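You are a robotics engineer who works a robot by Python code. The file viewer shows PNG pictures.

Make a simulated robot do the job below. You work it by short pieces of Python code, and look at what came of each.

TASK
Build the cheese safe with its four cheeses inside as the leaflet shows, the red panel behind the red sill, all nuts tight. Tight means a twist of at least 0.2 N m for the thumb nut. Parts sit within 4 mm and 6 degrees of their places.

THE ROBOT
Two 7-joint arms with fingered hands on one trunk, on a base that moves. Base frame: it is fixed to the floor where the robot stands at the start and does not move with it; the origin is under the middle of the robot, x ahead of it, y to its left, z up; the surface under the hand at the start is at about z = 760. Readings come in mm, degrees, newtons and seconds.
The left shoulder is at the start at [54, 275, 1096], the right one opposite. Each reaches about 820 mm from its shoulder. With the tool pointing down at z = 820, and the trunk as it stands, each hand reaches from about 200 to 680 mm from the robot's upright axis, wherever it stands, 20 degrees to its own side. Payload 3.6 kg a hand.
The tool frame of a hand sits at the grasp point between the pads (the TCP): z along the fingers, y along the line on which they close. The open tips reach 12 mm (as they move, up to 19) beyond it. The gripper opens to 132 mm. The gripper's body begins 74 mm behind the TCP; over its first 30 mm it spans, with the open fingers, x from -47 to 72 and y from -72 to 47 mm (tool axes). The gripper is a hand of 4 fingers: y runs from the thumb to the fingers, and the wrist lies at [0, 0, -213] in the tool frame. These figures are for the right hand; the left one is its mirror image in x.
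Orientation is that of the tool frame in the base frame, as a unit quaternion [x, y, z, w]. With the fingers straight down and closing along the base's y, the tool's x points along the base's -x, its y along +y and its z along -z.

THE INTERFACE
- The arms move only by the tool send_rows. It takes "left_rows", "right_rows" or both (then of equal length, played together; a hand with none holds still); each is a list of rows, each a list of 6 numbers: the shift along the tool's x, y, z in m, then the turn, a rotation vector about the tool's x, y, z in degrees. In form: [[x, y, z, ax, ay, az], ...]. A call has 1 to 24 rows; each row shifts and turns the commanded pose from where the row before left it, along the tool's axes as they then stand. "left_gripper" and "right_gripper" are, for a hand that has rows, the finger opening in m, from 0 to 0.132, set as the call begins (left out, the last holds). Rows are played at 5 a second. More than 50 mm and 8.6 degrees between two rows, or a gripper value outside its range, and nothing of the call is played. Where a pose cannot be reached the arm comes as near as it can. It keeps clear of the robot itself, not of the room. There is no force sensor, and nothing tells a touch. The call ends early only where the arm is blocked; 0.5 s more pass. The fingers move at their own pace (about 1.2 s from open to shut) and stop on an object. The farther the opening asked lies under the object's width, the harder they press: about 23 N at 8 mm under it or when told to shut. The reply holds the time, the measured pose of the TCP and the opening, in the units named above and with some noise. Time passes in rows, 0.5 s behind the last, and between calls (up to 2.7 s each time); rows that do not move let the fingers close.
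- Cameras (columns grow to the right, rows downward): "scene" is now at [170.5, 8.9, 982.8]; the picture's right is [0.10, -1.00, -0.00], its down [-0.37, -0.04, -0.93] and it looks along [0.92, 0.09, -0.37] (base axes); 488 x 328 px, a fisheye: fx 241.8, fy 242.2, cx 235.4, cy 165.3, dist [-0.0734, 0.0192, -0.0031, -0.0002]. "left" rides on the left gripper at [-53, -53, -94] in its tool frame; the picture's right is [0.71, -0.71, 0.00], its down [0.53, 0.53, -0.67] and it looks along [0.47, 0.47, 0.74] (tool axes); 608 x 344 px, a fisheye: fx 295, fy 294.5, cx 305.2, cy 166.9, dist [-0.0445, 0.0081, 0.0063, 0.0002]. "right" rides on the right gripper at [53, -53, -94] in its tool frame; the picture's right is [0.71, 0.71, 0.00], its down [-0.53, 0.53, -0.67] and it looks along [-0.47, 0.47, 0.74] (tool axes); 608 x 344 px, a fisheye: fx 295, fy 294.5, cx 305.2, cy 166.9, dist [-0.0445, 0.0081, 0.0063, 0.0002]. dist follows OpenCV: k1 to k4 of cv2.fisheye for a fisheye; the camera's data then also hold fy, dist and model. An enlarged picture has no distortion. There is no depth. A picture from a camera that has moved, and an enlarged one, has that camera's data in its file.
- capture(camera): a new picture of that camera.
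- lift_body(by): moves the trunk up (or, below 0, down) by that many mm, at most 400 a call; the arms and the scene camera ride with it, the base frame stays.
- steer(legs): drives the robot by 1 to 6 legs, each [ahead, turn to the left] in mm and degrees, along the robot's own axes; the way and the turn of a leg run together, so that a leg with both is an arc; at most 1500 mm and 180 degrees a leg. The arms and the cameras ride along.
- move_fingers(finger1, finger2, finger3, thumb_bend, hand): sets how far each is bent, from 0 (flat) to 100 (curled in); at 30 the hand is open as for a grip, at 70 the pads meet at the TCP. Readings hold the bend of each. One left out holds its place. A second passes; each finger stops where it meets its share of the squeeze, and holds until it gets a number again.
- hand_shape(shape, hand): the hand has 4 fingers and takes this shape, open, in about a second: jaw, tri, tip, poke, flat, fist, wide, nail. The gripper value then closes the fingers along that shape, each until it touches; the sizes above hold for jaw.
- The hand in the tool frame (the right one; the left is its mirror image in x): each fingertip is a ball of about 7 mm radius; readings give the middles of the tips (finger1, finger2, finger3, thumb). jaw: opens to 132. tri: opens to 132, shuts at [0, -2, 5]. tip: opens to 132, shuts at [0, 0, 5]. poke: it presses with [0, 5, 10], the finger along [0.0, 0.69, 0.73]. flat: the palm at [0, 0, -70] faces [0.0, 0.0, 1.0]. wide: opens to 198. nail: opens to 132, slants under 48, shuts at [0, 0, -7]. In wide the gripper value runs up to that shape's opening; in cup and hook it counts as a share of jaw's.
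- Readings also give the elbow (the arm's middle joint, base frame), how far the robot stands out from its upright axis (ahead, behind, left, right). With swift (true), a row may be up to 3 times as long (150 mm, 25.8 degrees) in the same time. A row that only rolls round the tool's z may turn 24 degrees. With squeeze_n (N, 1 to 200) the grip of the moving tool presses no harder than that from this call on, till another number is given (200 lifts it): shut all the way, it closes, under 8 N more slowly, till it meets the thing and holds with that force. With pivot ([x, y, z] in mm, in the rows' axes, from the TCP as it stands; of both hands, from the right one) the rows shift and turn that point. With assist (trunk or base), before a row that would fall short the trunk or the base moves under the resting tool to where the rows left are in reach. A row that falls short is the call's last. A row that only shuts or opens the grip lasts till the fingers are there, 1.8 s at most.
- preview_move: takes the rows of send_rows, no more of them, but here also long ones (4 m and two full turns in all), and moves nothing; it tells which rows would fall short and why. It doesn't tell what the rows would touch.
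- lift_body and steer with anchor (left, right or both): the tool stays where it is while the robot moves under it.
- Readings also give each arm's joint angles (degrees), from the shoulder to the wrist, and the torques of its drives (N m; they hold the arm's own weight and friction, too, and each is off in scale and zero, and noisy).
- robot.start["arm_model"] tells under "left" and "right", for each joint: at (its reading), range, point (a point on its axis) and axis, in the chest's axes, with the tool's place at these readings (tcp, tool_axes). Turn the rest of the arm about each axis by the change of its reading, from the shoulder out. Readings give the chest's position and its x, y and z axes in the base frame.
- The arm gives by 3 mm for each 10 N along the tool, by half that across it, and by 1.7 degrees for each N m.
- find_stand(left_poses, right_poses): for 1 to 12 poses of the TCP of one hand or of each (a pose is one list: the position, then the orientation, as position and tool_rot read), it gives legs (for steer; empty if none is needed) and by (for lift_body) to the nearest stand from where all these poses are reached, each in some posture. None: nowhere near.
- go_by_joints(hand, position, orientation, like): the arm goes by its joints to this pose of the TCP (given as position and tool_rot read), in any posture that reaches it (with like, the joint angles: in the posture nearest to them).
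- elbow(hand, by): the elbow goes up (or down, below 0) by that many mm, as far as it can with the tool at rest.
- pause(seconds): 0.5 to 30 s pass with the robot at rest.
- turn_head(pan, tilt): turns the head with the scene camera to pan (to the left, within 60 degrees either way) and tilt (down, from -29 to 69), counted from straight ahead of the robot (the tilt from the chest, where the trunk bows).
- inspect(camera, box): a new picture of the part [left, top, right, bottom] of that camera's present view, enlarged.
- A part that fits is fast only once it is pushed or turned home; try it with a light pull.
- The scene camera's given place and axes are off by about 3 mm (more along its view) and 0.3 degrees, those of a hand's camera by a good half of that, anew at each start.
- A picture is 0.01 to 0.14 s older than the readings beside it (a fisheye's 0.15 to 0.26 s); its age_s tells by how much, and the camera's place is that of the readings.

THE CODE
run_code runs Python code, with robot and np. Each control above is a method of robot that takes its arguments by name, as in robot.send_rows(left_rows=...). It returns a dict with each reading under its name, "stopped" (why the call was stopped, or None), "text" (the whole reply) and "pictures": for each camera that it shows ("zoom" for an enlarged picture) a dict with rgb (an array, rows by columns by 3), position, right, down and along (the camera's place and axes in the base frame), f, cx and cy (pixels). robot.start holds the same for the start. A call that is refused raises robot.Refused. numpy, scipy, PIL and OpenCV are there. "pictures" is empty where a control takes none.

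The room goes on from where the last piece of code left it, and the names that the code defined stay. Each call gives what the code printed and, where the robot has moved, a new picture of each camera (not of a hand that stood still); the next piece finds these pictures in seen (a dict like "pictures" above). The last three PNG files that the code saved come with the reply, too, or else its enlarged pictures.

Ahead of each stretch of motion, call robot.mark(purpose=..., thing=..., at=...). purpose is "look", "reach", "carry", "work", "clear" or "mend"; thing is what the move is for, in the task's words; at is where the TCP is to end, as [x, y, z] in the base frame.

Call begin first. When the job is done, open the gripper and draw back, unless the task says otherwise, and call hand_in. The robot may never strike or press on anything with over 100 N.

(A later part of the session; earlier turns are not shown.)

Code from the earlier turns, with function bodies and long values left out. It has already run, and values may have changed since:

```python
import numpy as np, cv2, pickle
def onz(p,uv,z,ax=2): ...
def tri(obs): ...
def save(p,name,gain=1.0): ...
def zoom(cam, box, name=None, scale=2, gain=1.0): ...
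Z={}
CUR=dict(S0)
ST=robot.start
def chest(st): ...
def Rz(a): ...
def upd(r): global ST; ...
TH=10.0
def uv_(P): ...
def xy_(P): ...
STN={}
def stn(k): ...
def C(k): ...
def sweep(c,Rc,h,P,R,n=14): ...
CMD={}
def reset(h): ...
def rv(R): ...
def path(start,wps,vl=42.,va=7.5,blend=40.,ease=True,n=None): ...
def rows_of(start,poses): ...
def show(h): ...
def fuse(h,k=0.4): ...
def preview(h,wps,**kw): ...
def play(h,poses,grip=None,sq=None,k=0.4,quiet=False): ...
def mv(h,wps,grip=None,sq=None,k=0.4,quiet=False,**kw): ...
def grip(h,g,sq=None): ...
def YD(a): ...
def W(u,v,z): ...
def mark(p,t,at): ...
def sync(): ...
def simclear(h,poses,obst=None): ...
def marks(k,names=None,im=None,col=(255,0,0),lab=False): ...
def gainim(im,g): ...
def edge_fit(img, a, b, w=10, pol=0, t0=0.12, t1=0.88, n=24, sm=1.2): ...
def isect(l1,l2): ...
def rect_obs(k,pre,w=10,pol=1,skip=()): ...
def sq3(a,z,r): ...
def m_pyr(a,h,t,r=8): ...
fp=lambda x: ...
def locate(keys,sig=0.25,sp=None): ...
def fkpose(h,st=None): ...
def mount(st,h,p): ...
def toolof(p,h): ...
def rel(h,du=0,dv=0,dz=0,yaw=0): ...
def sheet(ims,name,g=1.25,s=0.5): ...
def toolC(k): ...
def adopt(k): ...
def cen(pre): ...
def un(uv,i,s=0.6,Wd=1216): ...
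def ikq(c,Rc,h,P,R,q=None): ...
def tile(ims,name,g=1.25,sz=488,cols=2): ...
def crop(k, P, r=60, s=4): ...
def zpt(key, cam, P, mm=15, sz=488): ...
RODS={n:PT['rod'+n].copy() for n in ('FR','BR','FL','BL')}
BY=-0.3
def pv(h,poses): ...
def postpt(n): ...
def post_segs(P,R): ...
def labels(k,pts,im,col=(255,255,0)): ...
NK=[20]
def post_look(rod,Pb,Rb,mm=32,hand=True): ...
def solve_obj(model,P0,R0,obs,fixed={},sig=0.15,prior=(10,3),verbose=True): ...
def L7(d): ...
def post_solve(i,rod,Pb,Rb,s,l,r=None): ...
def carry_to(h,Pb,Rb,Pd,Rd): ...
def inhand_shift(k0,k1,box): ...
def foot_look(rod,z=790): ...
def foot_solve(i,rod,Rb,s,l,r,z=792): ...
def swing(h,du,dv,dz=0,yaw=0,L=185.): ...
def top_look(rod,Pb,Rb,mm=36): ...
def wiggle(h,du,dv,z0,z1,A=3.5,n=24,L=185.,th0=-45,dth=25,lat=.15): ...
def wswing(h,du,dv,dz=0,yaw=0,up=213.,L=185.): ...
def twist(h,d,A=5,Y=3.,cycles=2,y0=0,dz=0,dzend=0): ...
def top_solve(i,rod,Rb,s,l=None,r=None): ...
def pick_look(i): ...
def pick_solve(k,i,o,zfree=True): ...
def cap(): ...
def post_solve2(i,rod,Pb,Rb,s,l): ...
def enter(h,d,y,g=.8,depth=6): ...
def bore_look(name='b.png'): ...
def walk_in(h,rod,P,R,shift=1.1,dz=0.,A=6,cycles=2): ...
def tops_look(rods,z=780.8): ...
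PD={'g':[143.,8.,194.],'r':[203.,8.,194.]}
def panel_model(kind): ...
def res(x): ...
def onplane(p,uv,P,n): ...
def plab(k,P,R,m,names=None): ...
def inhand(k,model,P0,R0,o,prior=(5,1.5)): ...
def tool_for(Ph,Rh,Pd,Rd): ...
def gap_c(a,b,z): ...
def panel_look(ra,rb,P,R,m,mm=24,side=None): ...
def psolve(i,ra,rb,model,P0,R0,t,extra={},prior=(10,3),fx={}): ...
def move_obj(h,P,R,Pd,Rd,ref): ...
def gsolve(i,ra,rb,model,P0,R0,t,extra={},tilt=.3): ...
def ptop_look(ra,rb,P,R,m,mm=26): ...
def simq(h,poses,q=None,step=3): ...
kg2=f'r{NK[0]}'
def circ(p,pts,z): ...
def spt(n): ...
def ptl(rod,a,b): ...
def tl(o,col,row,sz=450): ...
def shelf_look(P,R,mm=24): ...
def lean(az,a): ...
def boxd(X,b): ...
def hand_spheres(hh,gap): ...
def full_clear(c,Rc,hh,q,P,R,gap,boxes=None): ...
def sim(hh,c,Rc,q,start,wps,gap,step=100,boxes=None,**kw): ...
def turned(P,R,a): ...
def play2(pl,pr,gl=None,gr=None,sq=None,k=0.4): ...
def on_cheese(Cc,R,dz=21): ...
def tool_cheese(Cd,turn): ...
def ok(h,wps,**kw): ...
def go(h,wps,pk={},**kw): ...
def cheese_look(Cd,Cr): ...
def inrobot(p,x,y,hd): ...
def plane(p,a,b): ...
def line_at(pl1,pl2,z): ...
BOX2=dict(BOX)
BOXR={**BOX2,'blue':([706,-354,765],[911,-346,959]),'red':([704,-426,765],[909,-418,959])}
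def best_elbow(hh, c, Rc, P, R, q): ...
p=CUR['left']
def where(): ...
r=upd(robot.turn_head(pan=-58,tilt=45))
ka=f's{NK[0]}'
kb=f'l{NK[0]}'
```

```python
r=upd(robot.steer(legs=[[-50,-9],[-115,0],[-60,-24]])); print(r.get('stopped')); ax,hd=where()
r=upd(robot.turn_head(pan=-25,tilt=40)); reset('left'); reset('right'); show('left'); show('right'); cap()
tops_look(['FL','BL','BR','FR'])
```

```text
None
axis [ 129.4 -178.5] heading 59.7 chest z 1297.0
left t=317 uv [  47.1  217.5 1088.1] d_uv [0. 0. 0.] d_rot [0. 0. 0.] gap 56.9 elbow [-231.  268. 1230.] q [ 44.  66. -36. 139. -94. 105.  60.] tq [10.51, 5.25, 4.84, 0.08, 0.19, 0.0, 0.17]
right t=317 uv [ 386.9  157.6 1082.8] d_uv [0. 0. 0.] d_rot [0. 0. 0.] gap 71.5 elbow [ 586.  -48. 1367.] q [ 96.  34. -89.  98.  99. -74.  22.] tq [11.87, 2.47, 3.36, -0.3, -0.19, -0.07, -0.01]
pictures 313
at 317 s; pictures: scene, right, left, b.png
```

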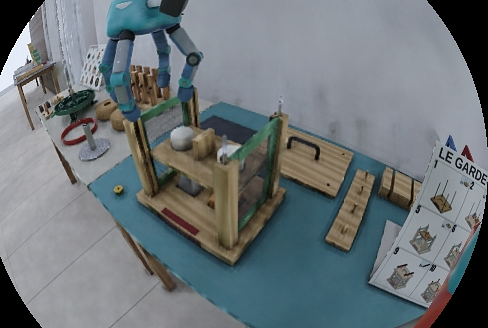

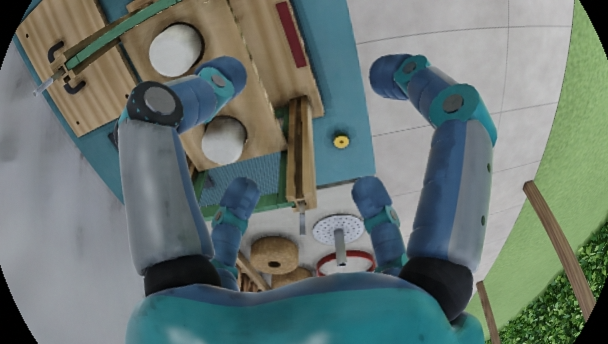

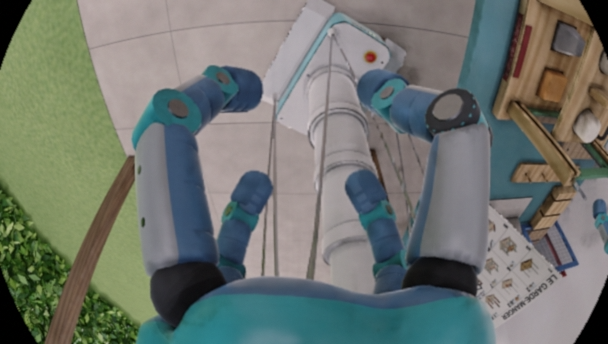

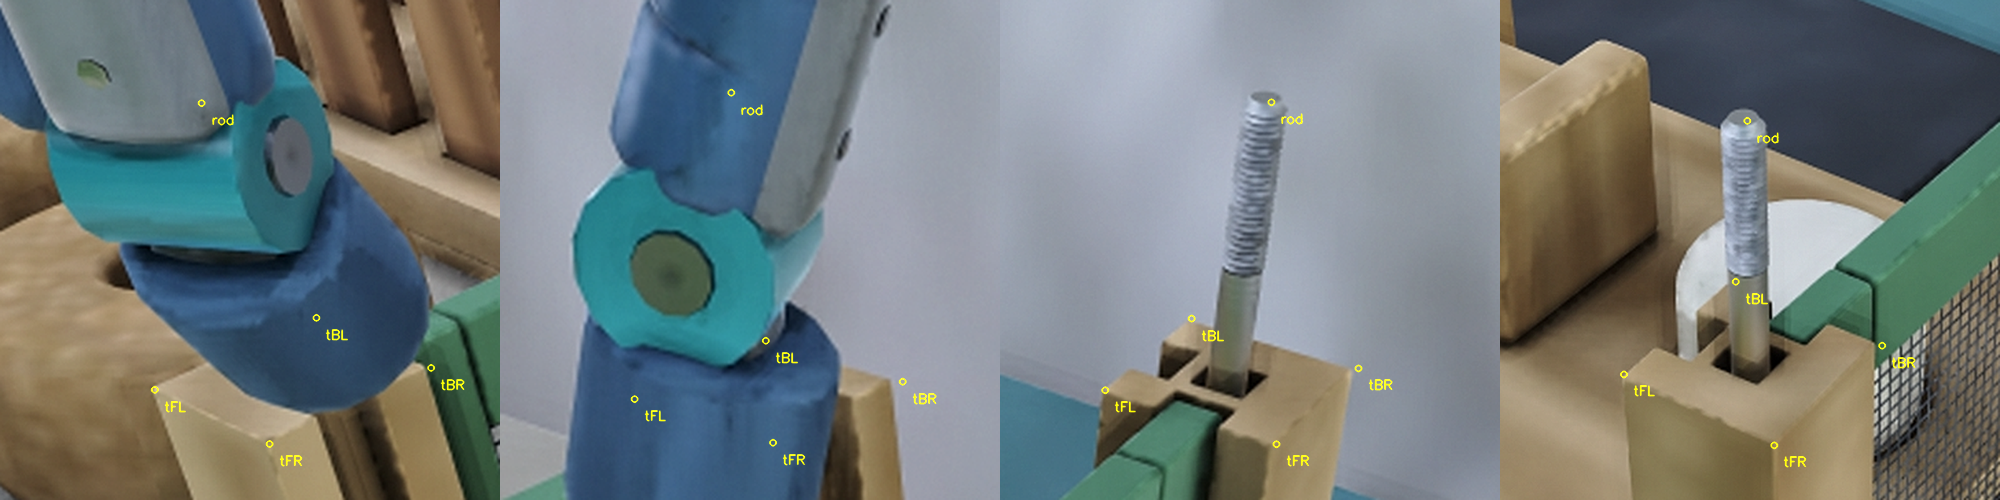

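```python
h='right'; PD['r']=[203.8,8.,193.6]; rpt=panel_model('r')
Pbl=W(809.5,-350.0,764.7); Rbl=Rz(TH-1.75); topb=Pbl+[0,0,193.6]; RG=YD(-135-1.75)
P0,R0=CMD[h]
wps=[(W(560,0,1095),YD(-20)),(W(700,-200,1100),YD(-85)),(topb+xy_([-15,25,105]),YD(-130)),(topb+[0,0,32],RG,30)]
c,Rc=chest(ST); q=sim(h,c,Rc,np.array(ST['right_joint angles']),CMD[h],wps,46,boxes=BOXR,va=8.4); print(ok(h,wps,va=8.4))
w2=[(topb+[0,0,60],RG),(W(790,-260,1180),Rz(15)@RG),(W(700,-80,1250),Rz(60)@RG),(W(590,160,1250),YD(-45)),(W(590,188,1226),YD(-45)),(W(590,188,979),YD(-45))]
q=sim(h,c,Rc,q,(topb,RG),w2,12,boxes=BOX2)
```

```text
n 23 err 0.0 end q [  78.  118. -124.   98.  109.  -47.   88.] elbow [ 628. -470. 1398.] j7 26.0 89.0 j6 74.0 {'hand': (24, 'blue', 22)}
True
  n 26 err 0.0 end q [ 80.  40. -91.  69.  95. -70.  59.] elbow [ 626.  -83. 1291.] j7 57.0 89.0 j6 95.0 {}
at 317 s; pictures: scene
```

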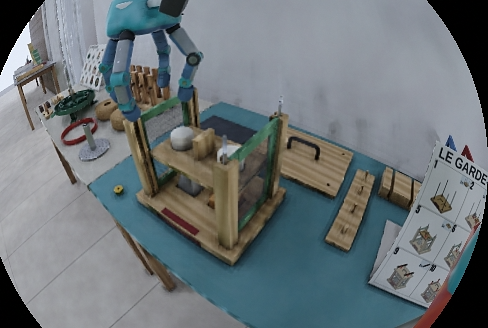

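```python
mark('reach','blue panel',topb+[0,0,-6])
go(h,wps,grip=46,va=8.4)
cap()
NK[0]+=1; kg=f'r{NK[0]}'; Z[kg]=zoom('right',[110,0,500,210],None,2); save(plab(kg,Pbl,Rbl,rpt,['bFL','bBL','tMR','tML','tFL','tBL']),'a.png',1.3); print(kg)
```

```text
right t=322 uv [ 811.9 -350.5  988.8] d_uv [ 2.4 -0.5 -1.5] d_rot [0.11 0.03 0.24] gap 46.7 elbow [ 629. -466. 1397.] q [  75.  118. -122.   98.  110.  -46.   87.] tq [2.43, 2.9, 2.31, -0.98, -0.27, 0.02, -0.01]
r319
at 322 s; pictures: scene, right, a.png
```

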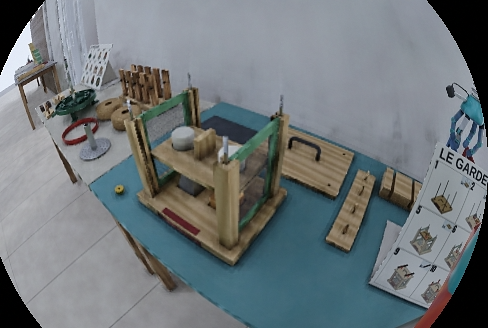

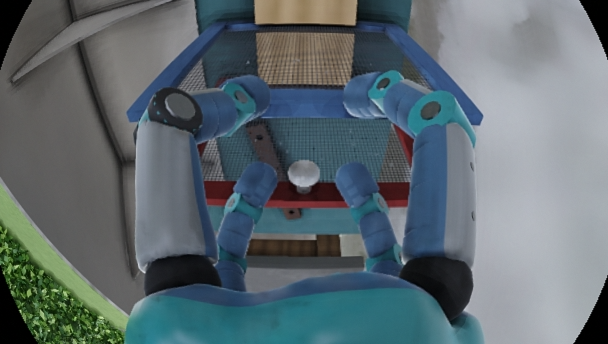

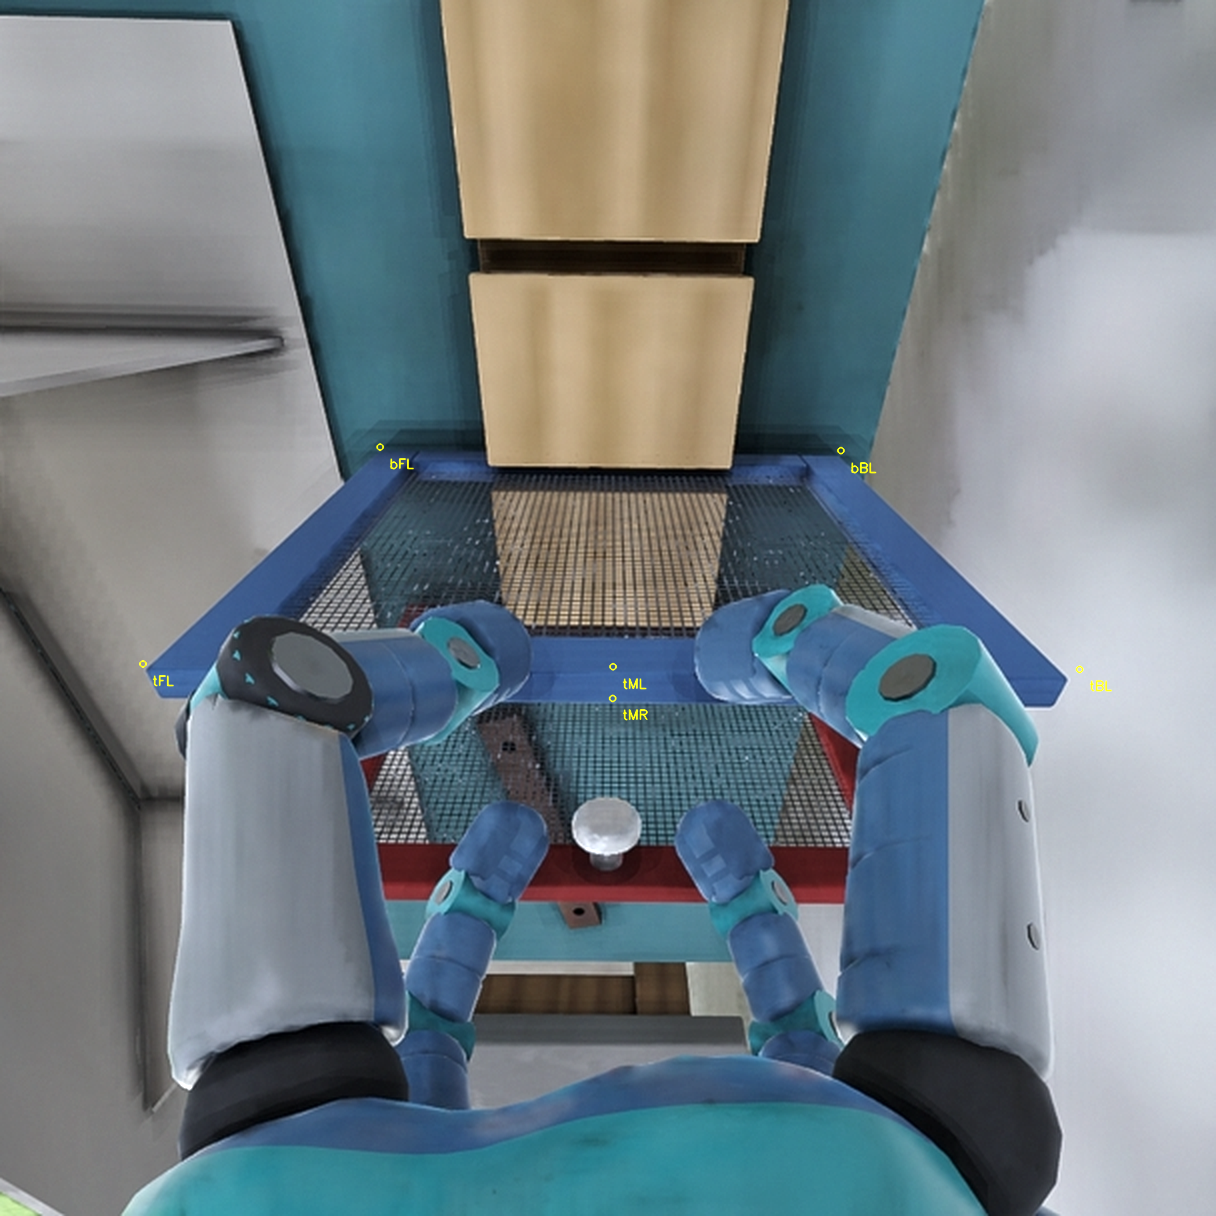

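```python
def ppose(k,model,P0,R0,o,prior=(6,1.5)):
    Ph,Rh=inhand(k,model,P0,R0,o,prior); Pt,Rt=toolof(Z[k],{'l':'left','r':'right'}[k[0]]); return Pt+Rt@Ph,Rt@Rh
Pb_,Rb_=ppose('r319',rpt,Pbl,Rbl,dict(tFL=(143,668),tFR=(160,698),tBL=(1067,676),tBR=(1052,708),bFL=(378,452),bBL=(839,456)))
print('top',uv_(Pb_+Rb_@[0,0,193.6]),'tool',uv_(toolC('r319')[0]))
p=C('r319'); print('bar2 holes',uv_(onz(p,(509,746),770)),uv_(onz(p,(579,911),770)))
X,r=tri([(p,(607,826)),(C('r253'),(569,573))]); print('knob head',uv_(X),r)
X,r=tri([(p,(606,869)),(C('r253'),(569,703))]); print('stem root top',uv_(X),r)
print('red top far edge',uv_(onz(p,(606,902),956.5)),'knob width',np.linalg.norm(onz(p,(572,828),950)-onz(p,(641,828),950)))
NK[0]+=1; k=zpt(f'r{NK[0]}','right',W(807,-405,950),22,700); save(Z[k],'a.png',1.4); print(k)
```

```text
res [-0.  -0.4 -0.4  1.1  1.1  0.4 -0.9 -0.7  2.  -0.9 -1.5  0.1] shift [-0.69 -2.21 -0.71] rot [-0.13 -0.17 -0.13]
top [ 808.22 -351.79  957.59] tool [ 810.22 -352.36  989.25]
bar2 holes [ 745.24 -502.44  770.  ] [ 778.78 -657.42  770.  ]
knob head [ 806.76 -403.49  947.63] [0.14 0.14]
stem root top [ 806.31 -414.37  954.44] [0.03 0.03]
red top far edge [ 806.01 -426.77  956.5 ] knob width 19.696675860852903
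r320
at 322 s; pictures: a.png
```

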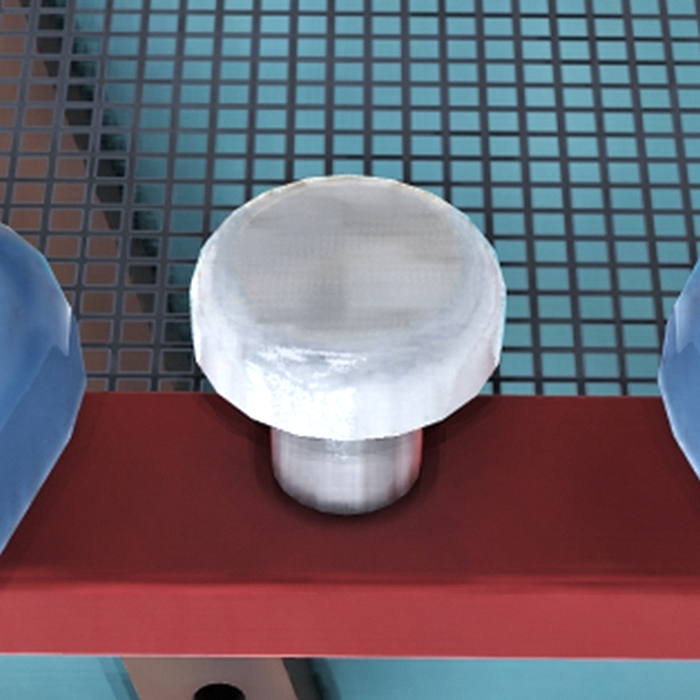

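```python
adopt('r319'); topb=Pb_+Rb_@[0,0,193.6]; RG=YD(-135-1.85)
go(h,[(topb+xy_([.4,-.4,10]),RG,14),(topb+xy_([.4,-.4,-6]),RG,12)],k=0)
grip(h,0,20)
NK[0]+=1; k0=f'r{NK[0]}'; cap(); Z[k0]=zoom('right',[110,0,500,210],None,2)
mark('carry','blue panel into the back grooves',W(590,188,979))
P0,R0=CMD[h]
mv(h,[(P0+[0,0,8],R0,4),(P0+[0,0,22],R0,5)],k=0,blend=3)
cap(); NK[0]+=1; kg=f'r{NK[0]}'; Z[kg]=zoom('right',[110,0,500,210],None,2); print(k0,kg,ST['right_fingertips'])
save(np.concatenate([Z[k0]['rgb'][400:950],Z[kg]['rgb'][400:950]]),'a.png',1.3)
```

```text
adopt [-0.23 -2.16 -0.45] [0.07 0.01 0.3 ]
right t=323 uv [ 809.3 -348.1  950. ] d_uv [ 0.7  4.1 -1.6] d_rot [ 0.22  0.07 -0.02] gap 46.7 elbow [ 652. -447. 1388.] q [  71.  112. -127.   95.  114.  -37.   86.] tq [3.01, 3.57, 1.72, -1.29, -0.26, -0.02, 0.04]
right t=325 uv [ 809.3 -348.1  950.2] d_uv [ 0.7  4.1 -1.4] d_rot [ 0.22  0.07 -0.02] gap 11.7 elbow [ 652. -447. 1388.] q [  71.  112. -127.   95.  114.  -37.   86.] tq [2.71, 2.98, 1.72, -1.8, -0.16, 0.04, -0.02]
  tips [[12.2, -0.3, 5.3], [0.3, 8.5, 5.9], [-10.3, 0.1, 3.9], [0.2, -13.0, 4.9]] bend [67.0, 69.0, 69.0, 65.0]
right t=326 uv [ 808.6 -349.4  972.9] d_uv [-0.   2.8 -0.7] d_rot [-0.03  0.11 -0.02] gap 12.3 elbow [ 638. -461. 1395.] q [  72.  116. -123.   97.  111.  -42.   87.] tq [3.0, 2.73, 2.23, -1.81, -0.14, 0.06, -0.01]
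r321 r322 [[12.3, -0.7, 5.2], [0.3, 8.5, 5.9], [-9.1, 0.6, 4.3], [-0.3, -12.2, 4.2]]
at 327 s; pictures: scene, right, a.png
```

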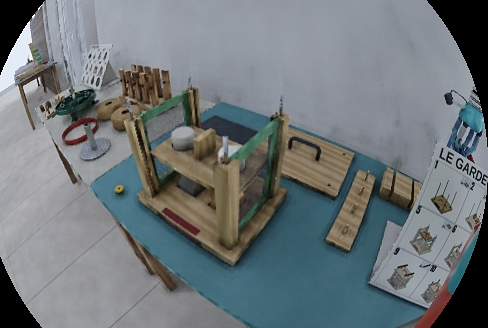

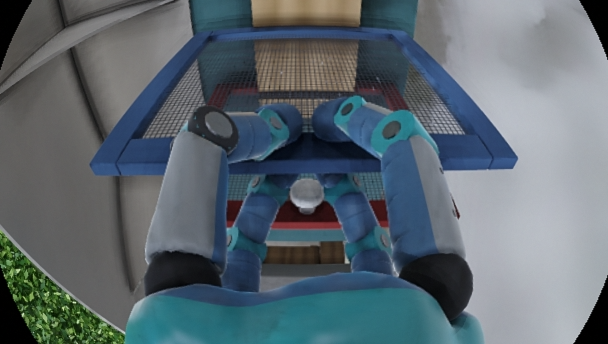

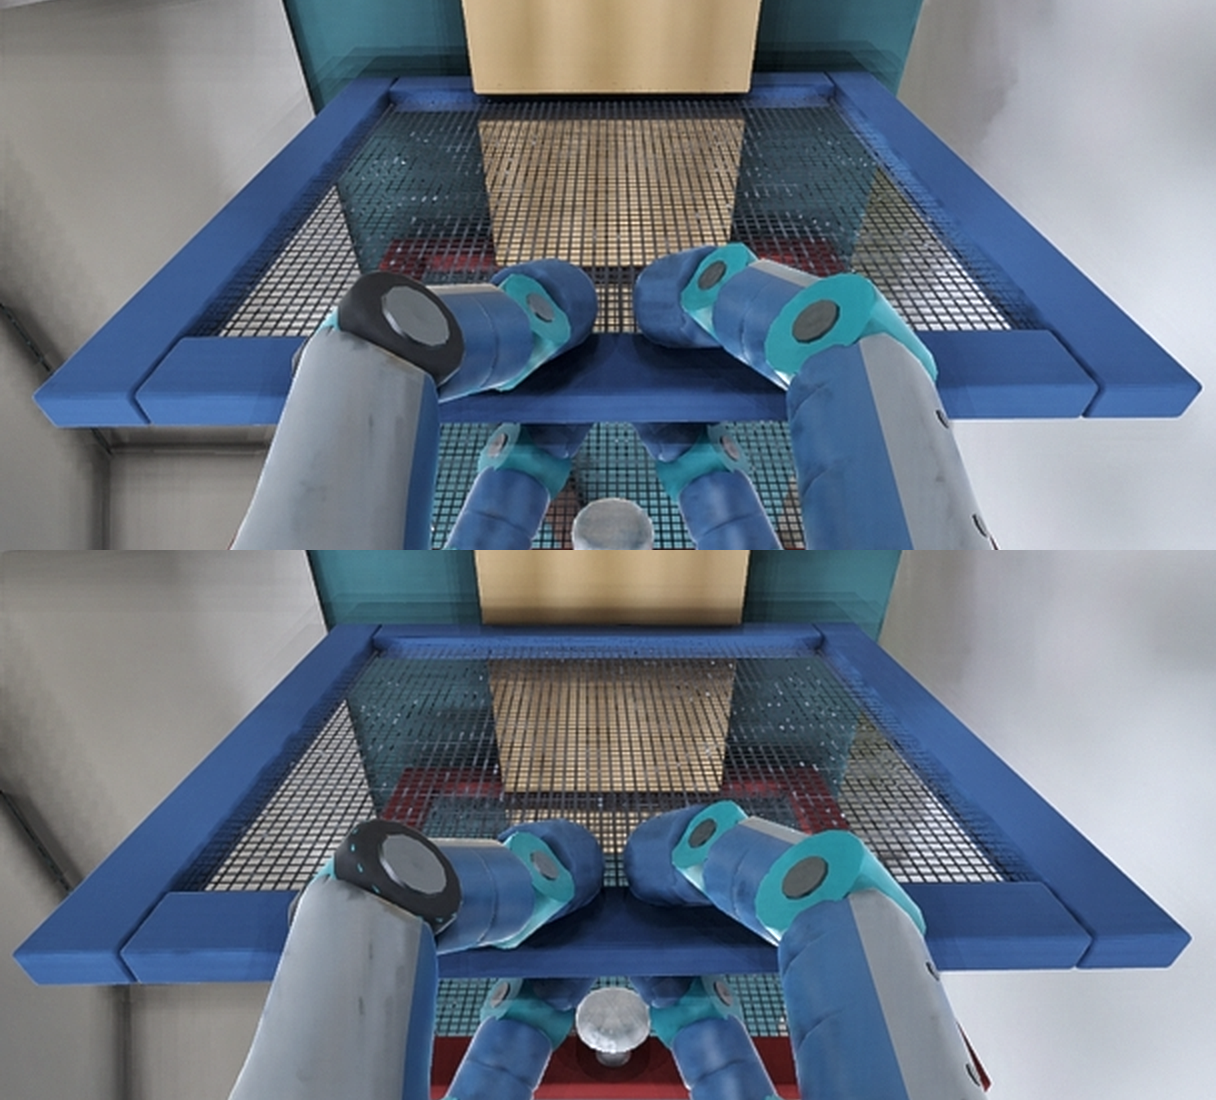

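```python
upd(robot.pause(seconds=1.0))
cap(); k0=kg; NK[0]+=1; kg=f'r{NK[0]}'; Z[kg]=zoom('right',[110,0,500,210],None,2); print(k0,kg,ST['right_fingertips'],ST['right_bend'],ST['right_finger_gap'])
print(inhand_shift(k0,kg,(80,760,170,850)),inhand_shift(k0,kg,(1040,750,1130,840)))
save(np.concatenate([Z[k0]['rgb'][400:950],Z[kg]['rgb'][400:950]]),'a.png',1.3)
```

```text
r322 r323 [[12.3, -0.7, 5.2], [0.3, 8.5, 5.9], [-9.1, 0.6, 4.3], [-0.3, -12.2, 4.2]] [67.0, 69.0, 69.0, 65.0] 12.3
(0, 0, 0.98) (0, 1, 1.0)
at 328 s; pictures: scene, a.png
```

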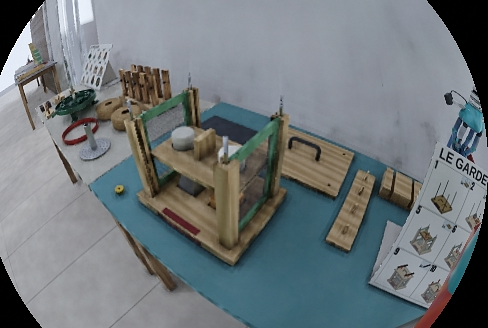

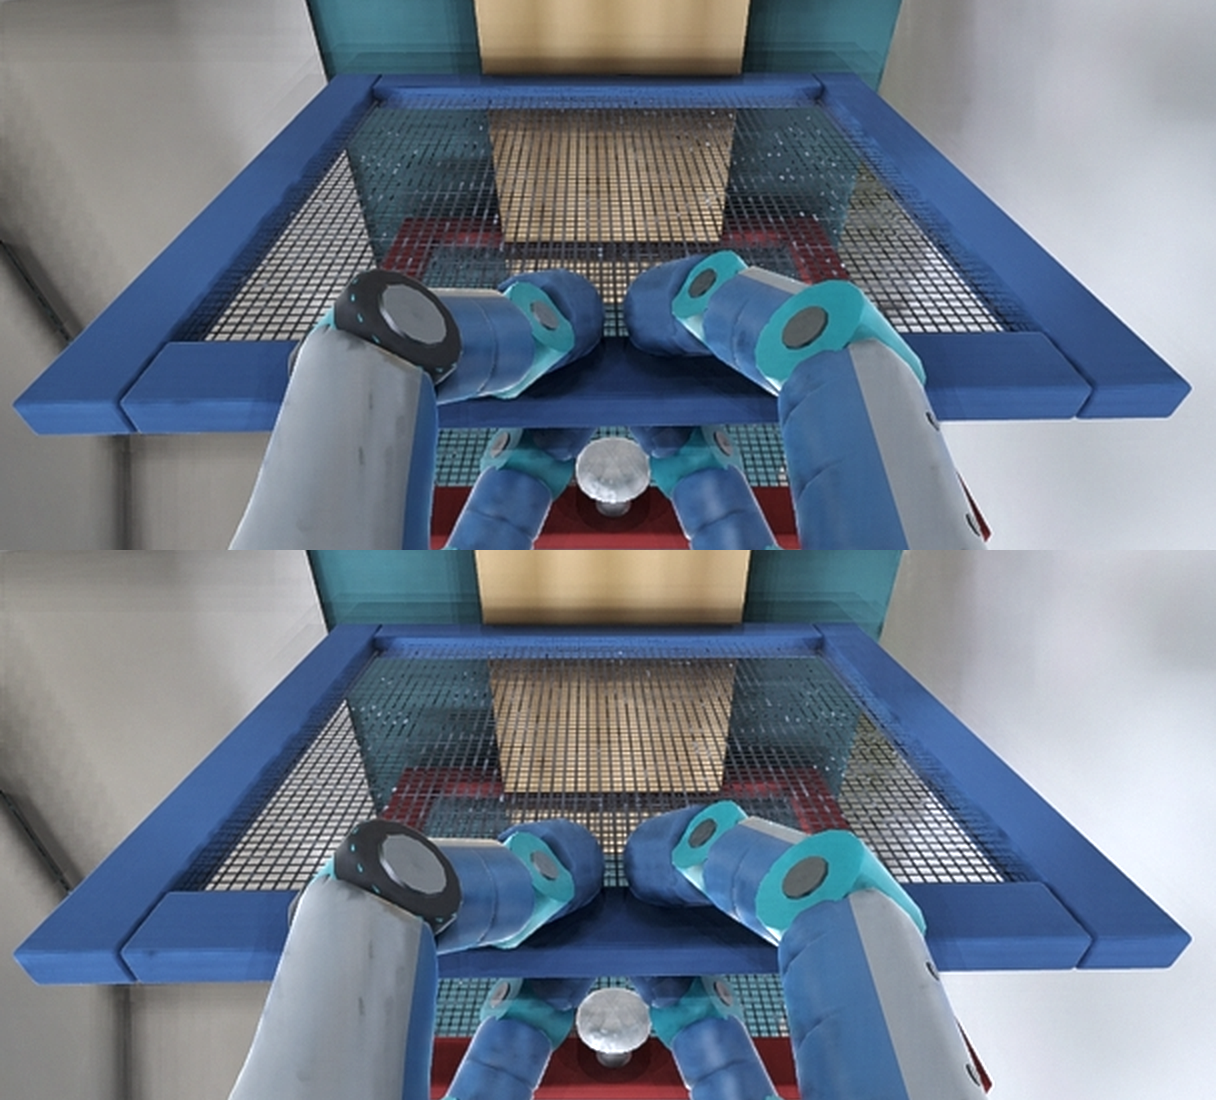

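```python
Ph,Rh=inhand(kg,rpt,Pb_+[0,0,22],Rb_,dict(tFL=(12,804),tFR=(31,835),tBL=(1193,787),tBR=(1171,817),bFL=(336,475),bBL=(858,476)),prior=(10,3))
print(Ph,Ph+Rh@[0,0,193.6])
Rd=Rz(TH+BY+90); Pd=gap_c('BR','BL',1032)
Pe,Re=tool_for(Ph,Rh,Pd,Rd); print(uv_(Pe),uv_(rv(Re@YD(-45).T)))
fuse(h,.6); P0,R0=CMD[h]
wps=[(P0+[0,0,50],R0,16),(W(808,-285,1235),Rz(8)@R0),(W(720,-70,1250),Rz(55)@R0),(Pe+xy_([15,-30,24]),Re),(Pe,Re,12)]
go(h,wps,k=0,vl=36,va=7.5)
cap(); i=panel_look('BR','BL',Pd,Rd,rpt)
NK[0]+=1; kg2=f'r{NK[0]}'; Z[kg2]=zoom('right',[110,0,500,210],None,2); print(kg2); save(Z[kg2]['rgb'][400:950],'b.png',1.3)
```

```text
res [-4.5 -1.9  4.9  1.2  2.7 -1.  -2.3  2.5  2.1  0.6 -3.7 -1.9] shift [-7.09  3.34  2.08] rot [ 0.38  1.62 -0.24]
[ -2.73  -5.05 183.41] [ -0.03  -1.12 -10.14]
[ 590.96  189.31 1215.49] [ 1.39 -0.26 -0.08]
right t=334 uv [ 594.4  192.3 1215.8] d_uv [3.5 3.  0.3] d_rot [ 0.04 -0.23 -0.2 ] gap 13.4 elbow [ 631.  -97. 1388.] q [ 95.  47. -74.  70. 100. -96.  59.] tq [12.87, 3.08, 3.2, 0.02, -0.2, 0.07, 0.04]
Traceback (most recent call last):
  File "code222", line 8, in <module>
    cap(); i=panel_look('BR','BL',Pd,Rd,rpt)
             ~~~~~~~~~~^^^^^^^^^^^^^^^^^^^^^
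  File "code150", line 10, in panel_look
    k=zpt(f'{c}{i}{"ab"[j]}',cam,ctr,max(mm,np.linalg.norm(corner-tp)*.62+6),500)
  File "code58", line 19, in zpt
    Z[key]=crop(key,P,rr,sz/(2*rr)); return key
           ~~~~^^^^^^^^^^^^^^^^^^^^
  File "code58", line 13, in crop
    return up(q,s)
ValueError: height and width must be > 0
at 334 s; pictures: scene, right, 1002_zoom.png, 1003_zoom.png, 1004_zoom.png
```

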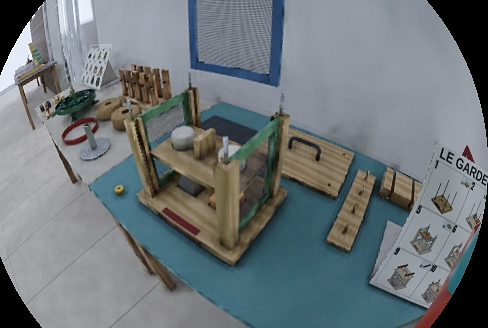

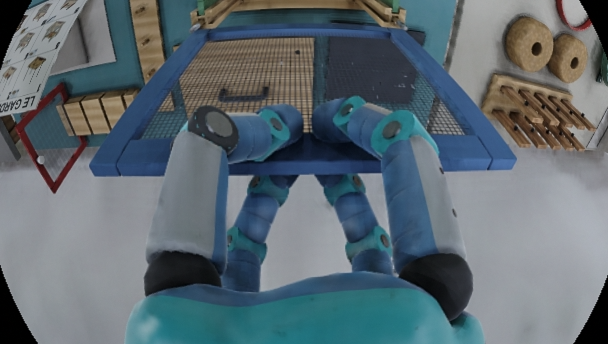

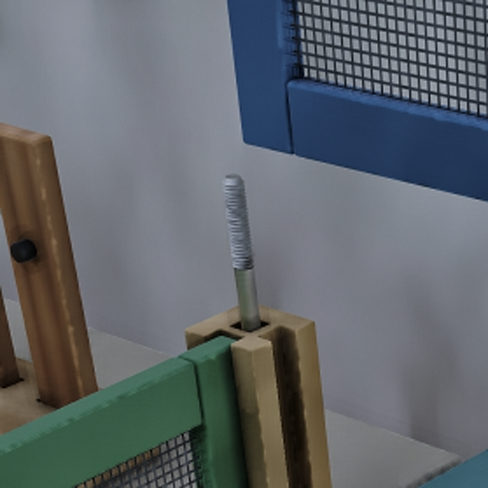

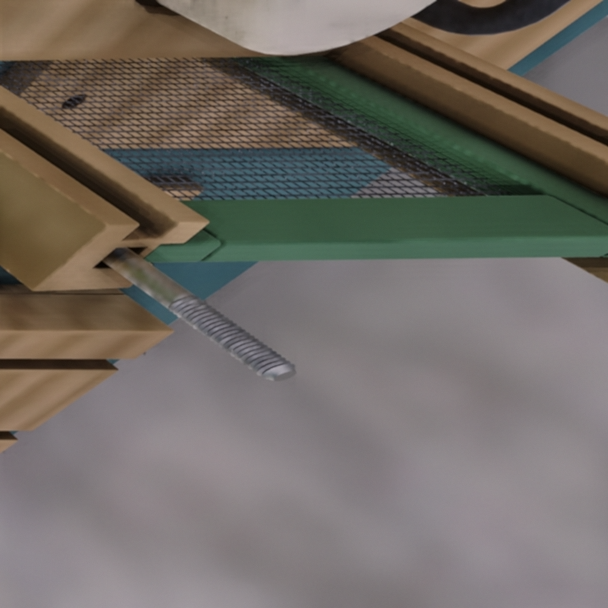

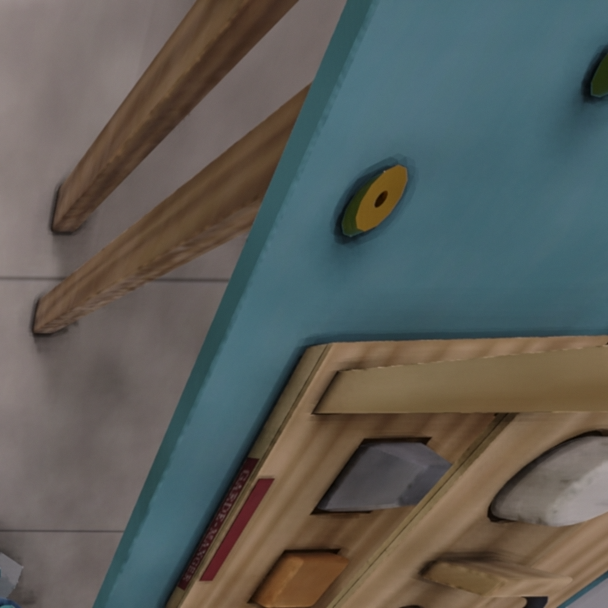

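```python
USE='sr'
def panel_look(ra,rb,P,R,m,mm=24,top=False):
    NK[0]+=1; i=NK[0]; ims=[]; t='t' if top else 'b'
    for j,rod in enumerate((ra,rb)):
        for c,cam in (('s','scene'),('l','left'),('r','right')):
            if c not in USE: ims.append(np.zeros((500,500,3),np.uint8)); continue
            e='F' if (RODS[rod]-P)@R[:,0]<0 else 'B'
            corner=P+R@m(t+e+'M'); tp=np.r_[RODS[rod][:2],980.8]; ctr=(corner+tp)/2
            k=zpt(f'{c}{i}{"ab"[j]}',cam,ctr,max(mm,np.linalg.norm(corner-tp)*.62+6),500)
            lab={t+e+s:P+R@m(t+e+s) for s in 'RL'}; lab['rod']=RODS[rod]
            ims.append(labels(k,lab,Z[k]['rgb'].copy()))
    tile(ims,'a.png',1.35,500,3); print('pictures',i); return i
i=panel_look('BR','BL',Pd,Rd,rpt)
NK[0]+=1; kg2=f'r{NK[0]}'; Z[kg2]=zoom('right',[110,0,500,210],None,2); print(kg2); save(Z[kg2]['rgb'][400:950],'b.png',1.3)
```

```text
pictures 325
r326
at 334 s; pictures: a.png, b.png
```

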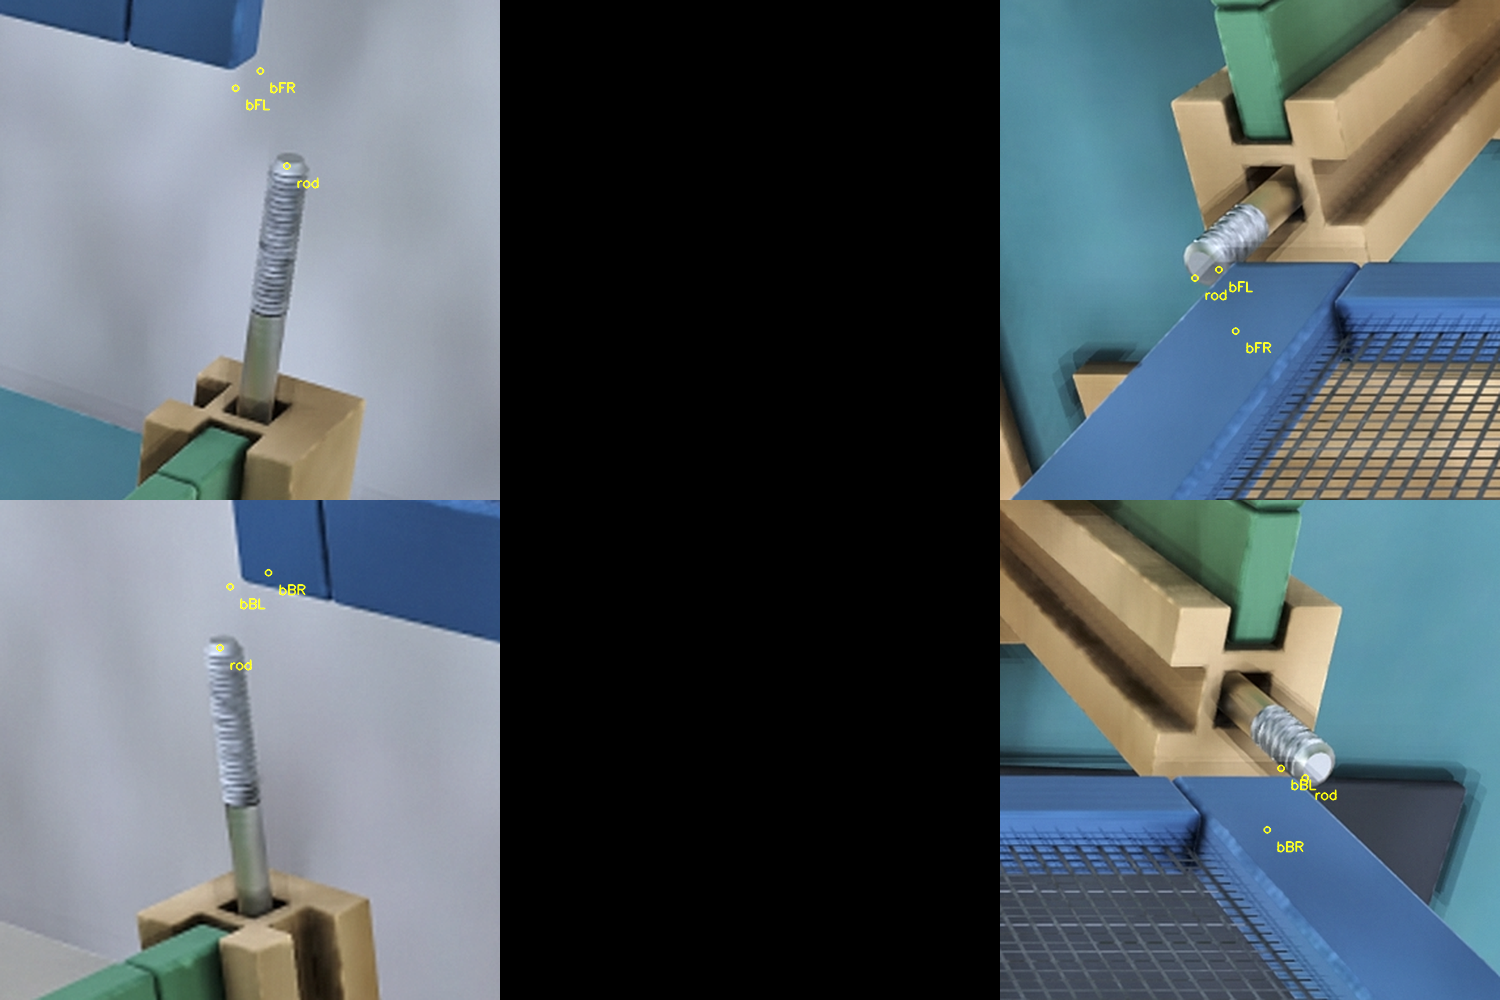

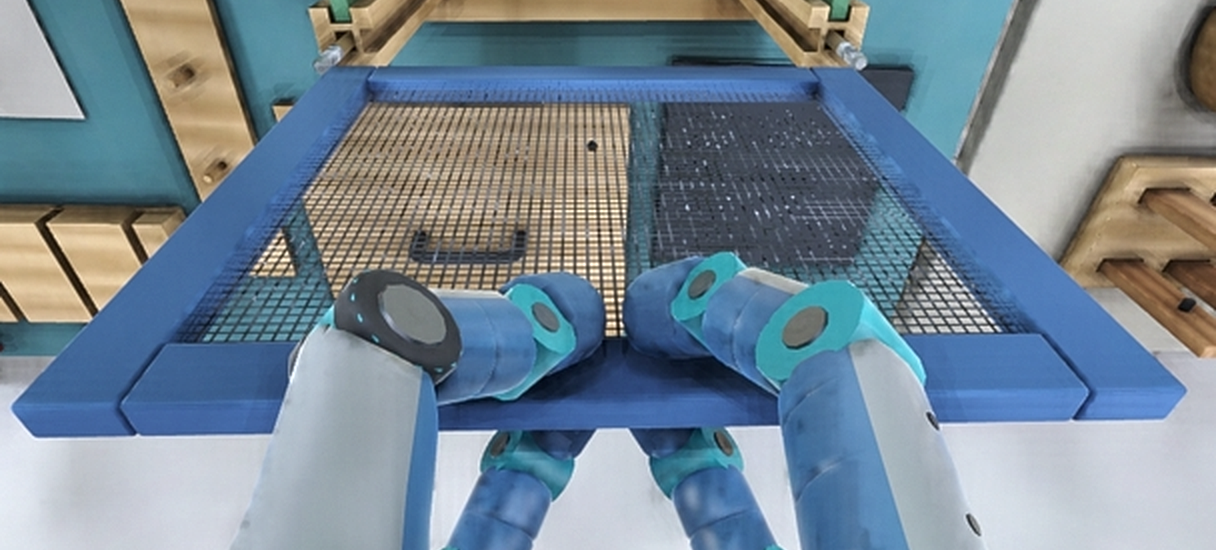

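```python
P,R,Pg,Rg=gsolve(325,'BR','BL',rpt,Pd,Rd,[
 {'bFL':(236,69),'bFR':(258,52),'rod':(290,158),(13,13):(221,356),(13,-13):(365,400),(-13,-13):(293,462),(-13,13):(146,418)},None,
 {'bFL':(1237,263),'rod':(1203,262),(-13,-13):(1171,103),(-13,13):(1336,99),(-4.85,13):(1345,158)},
 {'bBL':(242,578),'rod':(223,640),(-13,13):(137,915),(13,-13):(368,898),(-13,-13):(262,946)},None,
 {'bBL':(1296,777),'rod':(1318,766),(-13,13):(1342,607),(-13,-13):(1180,607),(-4.85,-13):(1172,665)}],
 {'r326':dict(tFL=(10,806),tFR=(32,837),tBL=(1187,790),tBR=(1167,820))},tilt=2)
print(STN[stn('s325a')],STN[stn('r326')])
```

```text
off>0.35: [('s325a', (13, 13), np.float64(0.42)), ('s325a', (13, -13), np.float64(0.65)), ('s325a', (-13, -13), np.float64(0.68)), ('r325a', (-4.85, 13), np.float64(0.61)), ('s325b', (-13, 13), np.float64(0.55)), ('s325b', (13, -13), np.float64(0.74)), ('s325b', (-13, -13), np.float64(0.78)), ('r325b', (-4.85, -13), np.float64(0.42)), ('r326', 'tFL', np.float64(0.55)), ('r326', 'tFR', np.float64(0.45)), ('r326', 'tBL', np.float64(0.71)), ('r326', 'tBR', np.float64(0.38))]
post tops [-0.27 -0.68  0.25] [0.12 0.52 0.46]
 corner F (along, across, up) [-100.53   -1.24   52.5 ]
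 corner B (along, across, up) [103.26  -2.77  50.42]
 centre uv [ 2.02  1.35 51.46] rot [-0.58  0.77 -0.43] span 220.9
[-0.13  0.97 -0.11  0.01 -0.02 -0.06] [-0.76  2.02  0.44  0.06 -0.09 -0.15]
at 334 s; pictures: none, as the robot has not moved
```

```python
ref=P+R@[0,0,183.5]
a=move_obj(h,P,R,Pg+[0,0,42],Rg,ref); b=move_obj(h,P,R,Pg+[0,0,3],Rg,ref); print(uv_(b[0]-CMD[h][0]))
go(h,[(*a,6),(*b,11)],k=0,blend=5)
cap(); Pd=Pg+[0,0,3]
i=panel_look('BR','BL',Pd,Rg,rpt,mm=20)
```

```text
[ -4.5   -3.19 -48.43]
right t=336 uv [ 590.2  187.7 1165.9] d_uv [ 3.7  1.6 -1.2] d_rot [ 0.06 -0.29 -0.06] gap 13.3 elbow [ 637. -106. 1365.] q [ 90.  48. -75.  77.  96. -91.  62.] tq [13.51, 2.79, 3.57, -0.45, -0.18, -0.12, -0.02]
pictures 327
at 336 s; pictures: scene, right, a.png
```

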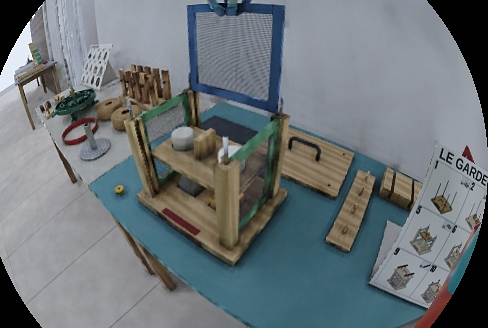

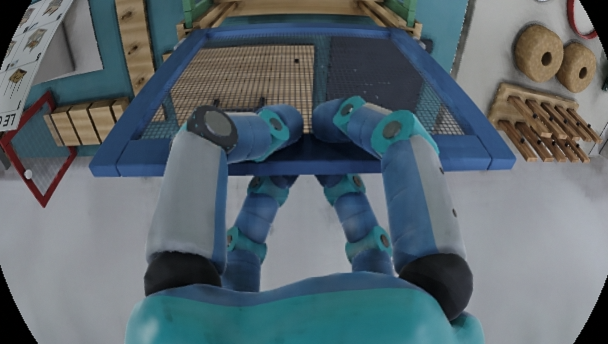

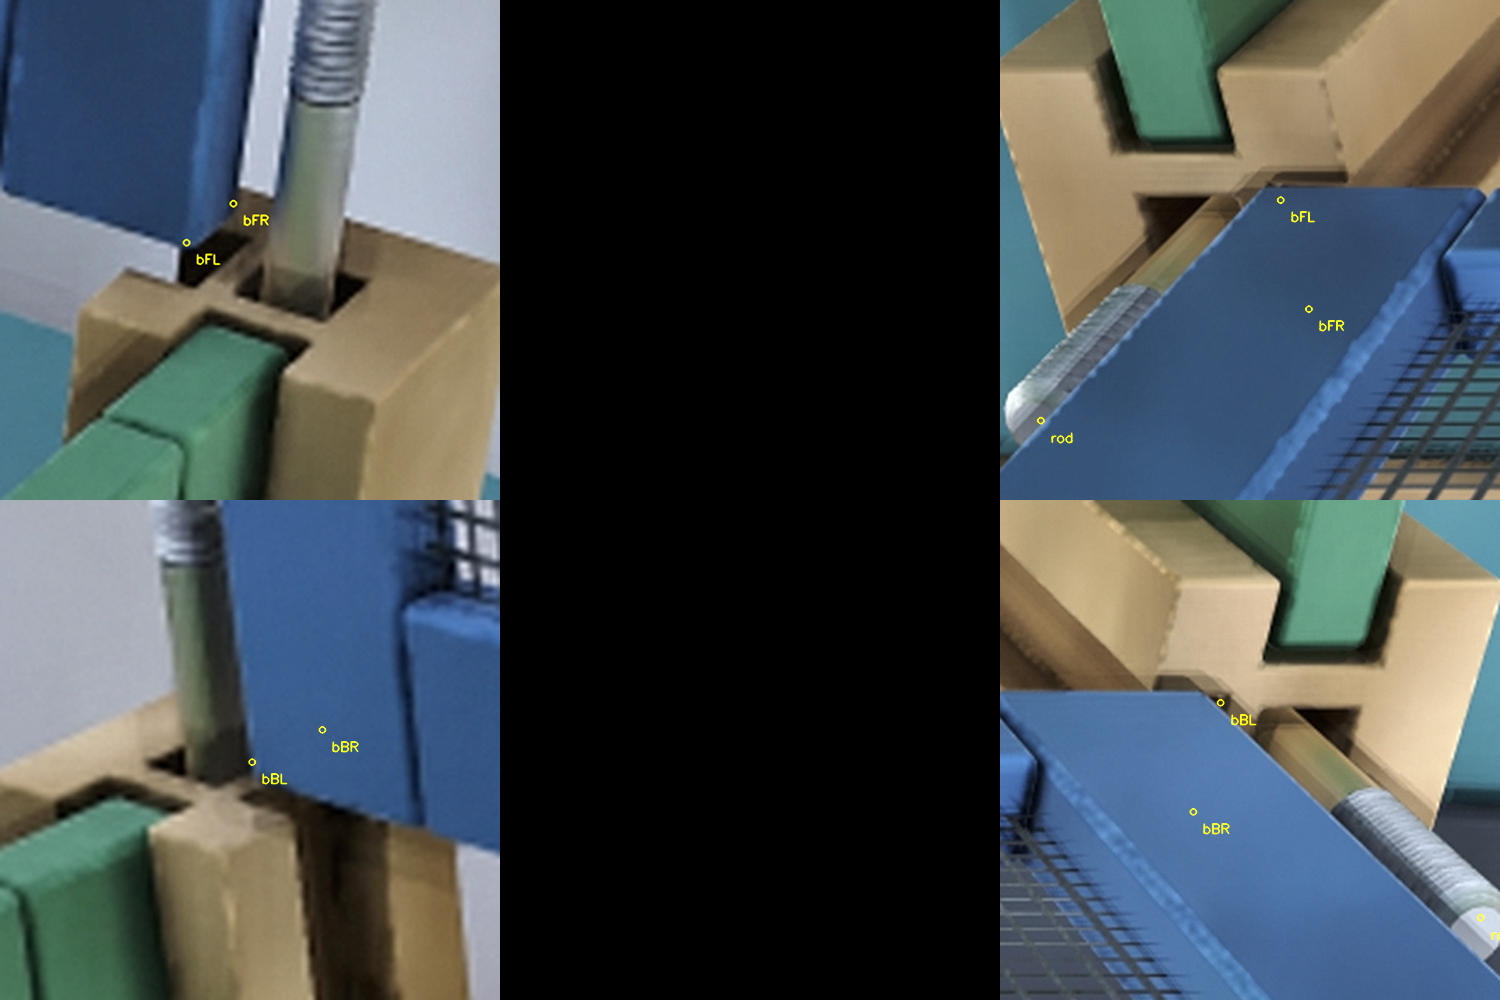

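```python
P,R,Pg,Rg=gsolve(327,'BR','BL',rpt,Pd,Rg,[
 {'bFL':(184,248),(13,13):(245,189),(-4.85,13):(127,270),(-13,-13):(373,403),(-13,13):(82,308),(-13,-4.85):(284,372)},None,
 {'bFL':(1266,188),(-13,13):(1322,73),(-13,4.85):(1217,71),(-4.85,13):(1349,182),(-6.6,4.85):(1238,154)},
 {'bBL':(256,780),(-13,-4.85):(150,826),(-13,-13):(228,853),(-4.85,-13):(292,820)},None,
 {'bBL':(1201,692),(-13,-13):(1180,583),(-13,-4.85):(1281,583),(-6.6,-4.85):(1260,664),(-4.85,-13):(1153,689),'rod':(1478,928)}],tilt=.3)
```

```text
off>0.35: [('s327a', (13, 13), np.float64(0.6)), ('s327a', (-13, -13), np.float64(0.4)), ('s327b', (-4.85, -13), np.float64(0.42))]
post tops [-0.51 -1.46 -1.63] [0.39 0.42 0.14]
 corner F (along, across, up) [-102.79    1.54    3.8 ]
 corner B (along, across, up) [101.     1.49   2.44]
 centre uv [-1.52 -0.88  3.12] rot [-0.38  0.   -0.02] span 221.6
at 336 s; pictures: none, as the robot has not moved
```

```python
ref=P+R@[0,0,183.5]
a=move_obj(h,P,R,Pg+xy_([-.15,0,2.0]),Rg,ref); print(uv_(a[0]-CMD[h][0]))
mv(h,[(*a,2)],k=0,n=1)
cap(); Pd=Pg+[0,0,2]
i=panel_look('BR','BL',Pd,Rg,rpt,mm=20)
```

```text
[ 1.36 -0.35 -1.11]
right t=337 uv [ 590.4  188.  1165.4] d_uv [ 2.6  2.3 -0.5] d_rot [-0.27 -0.18 -0.18] gap 13.5 elbow [ 641. -104. 1363.] q [ 90.  48. -75.  77.  96. -91.  62.] tq [13.02, 2.6, 3.3, 0.07, -0.21, -0.02, -0.01]
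pictures 328
at 337 s; pictures: scene, a.png
```

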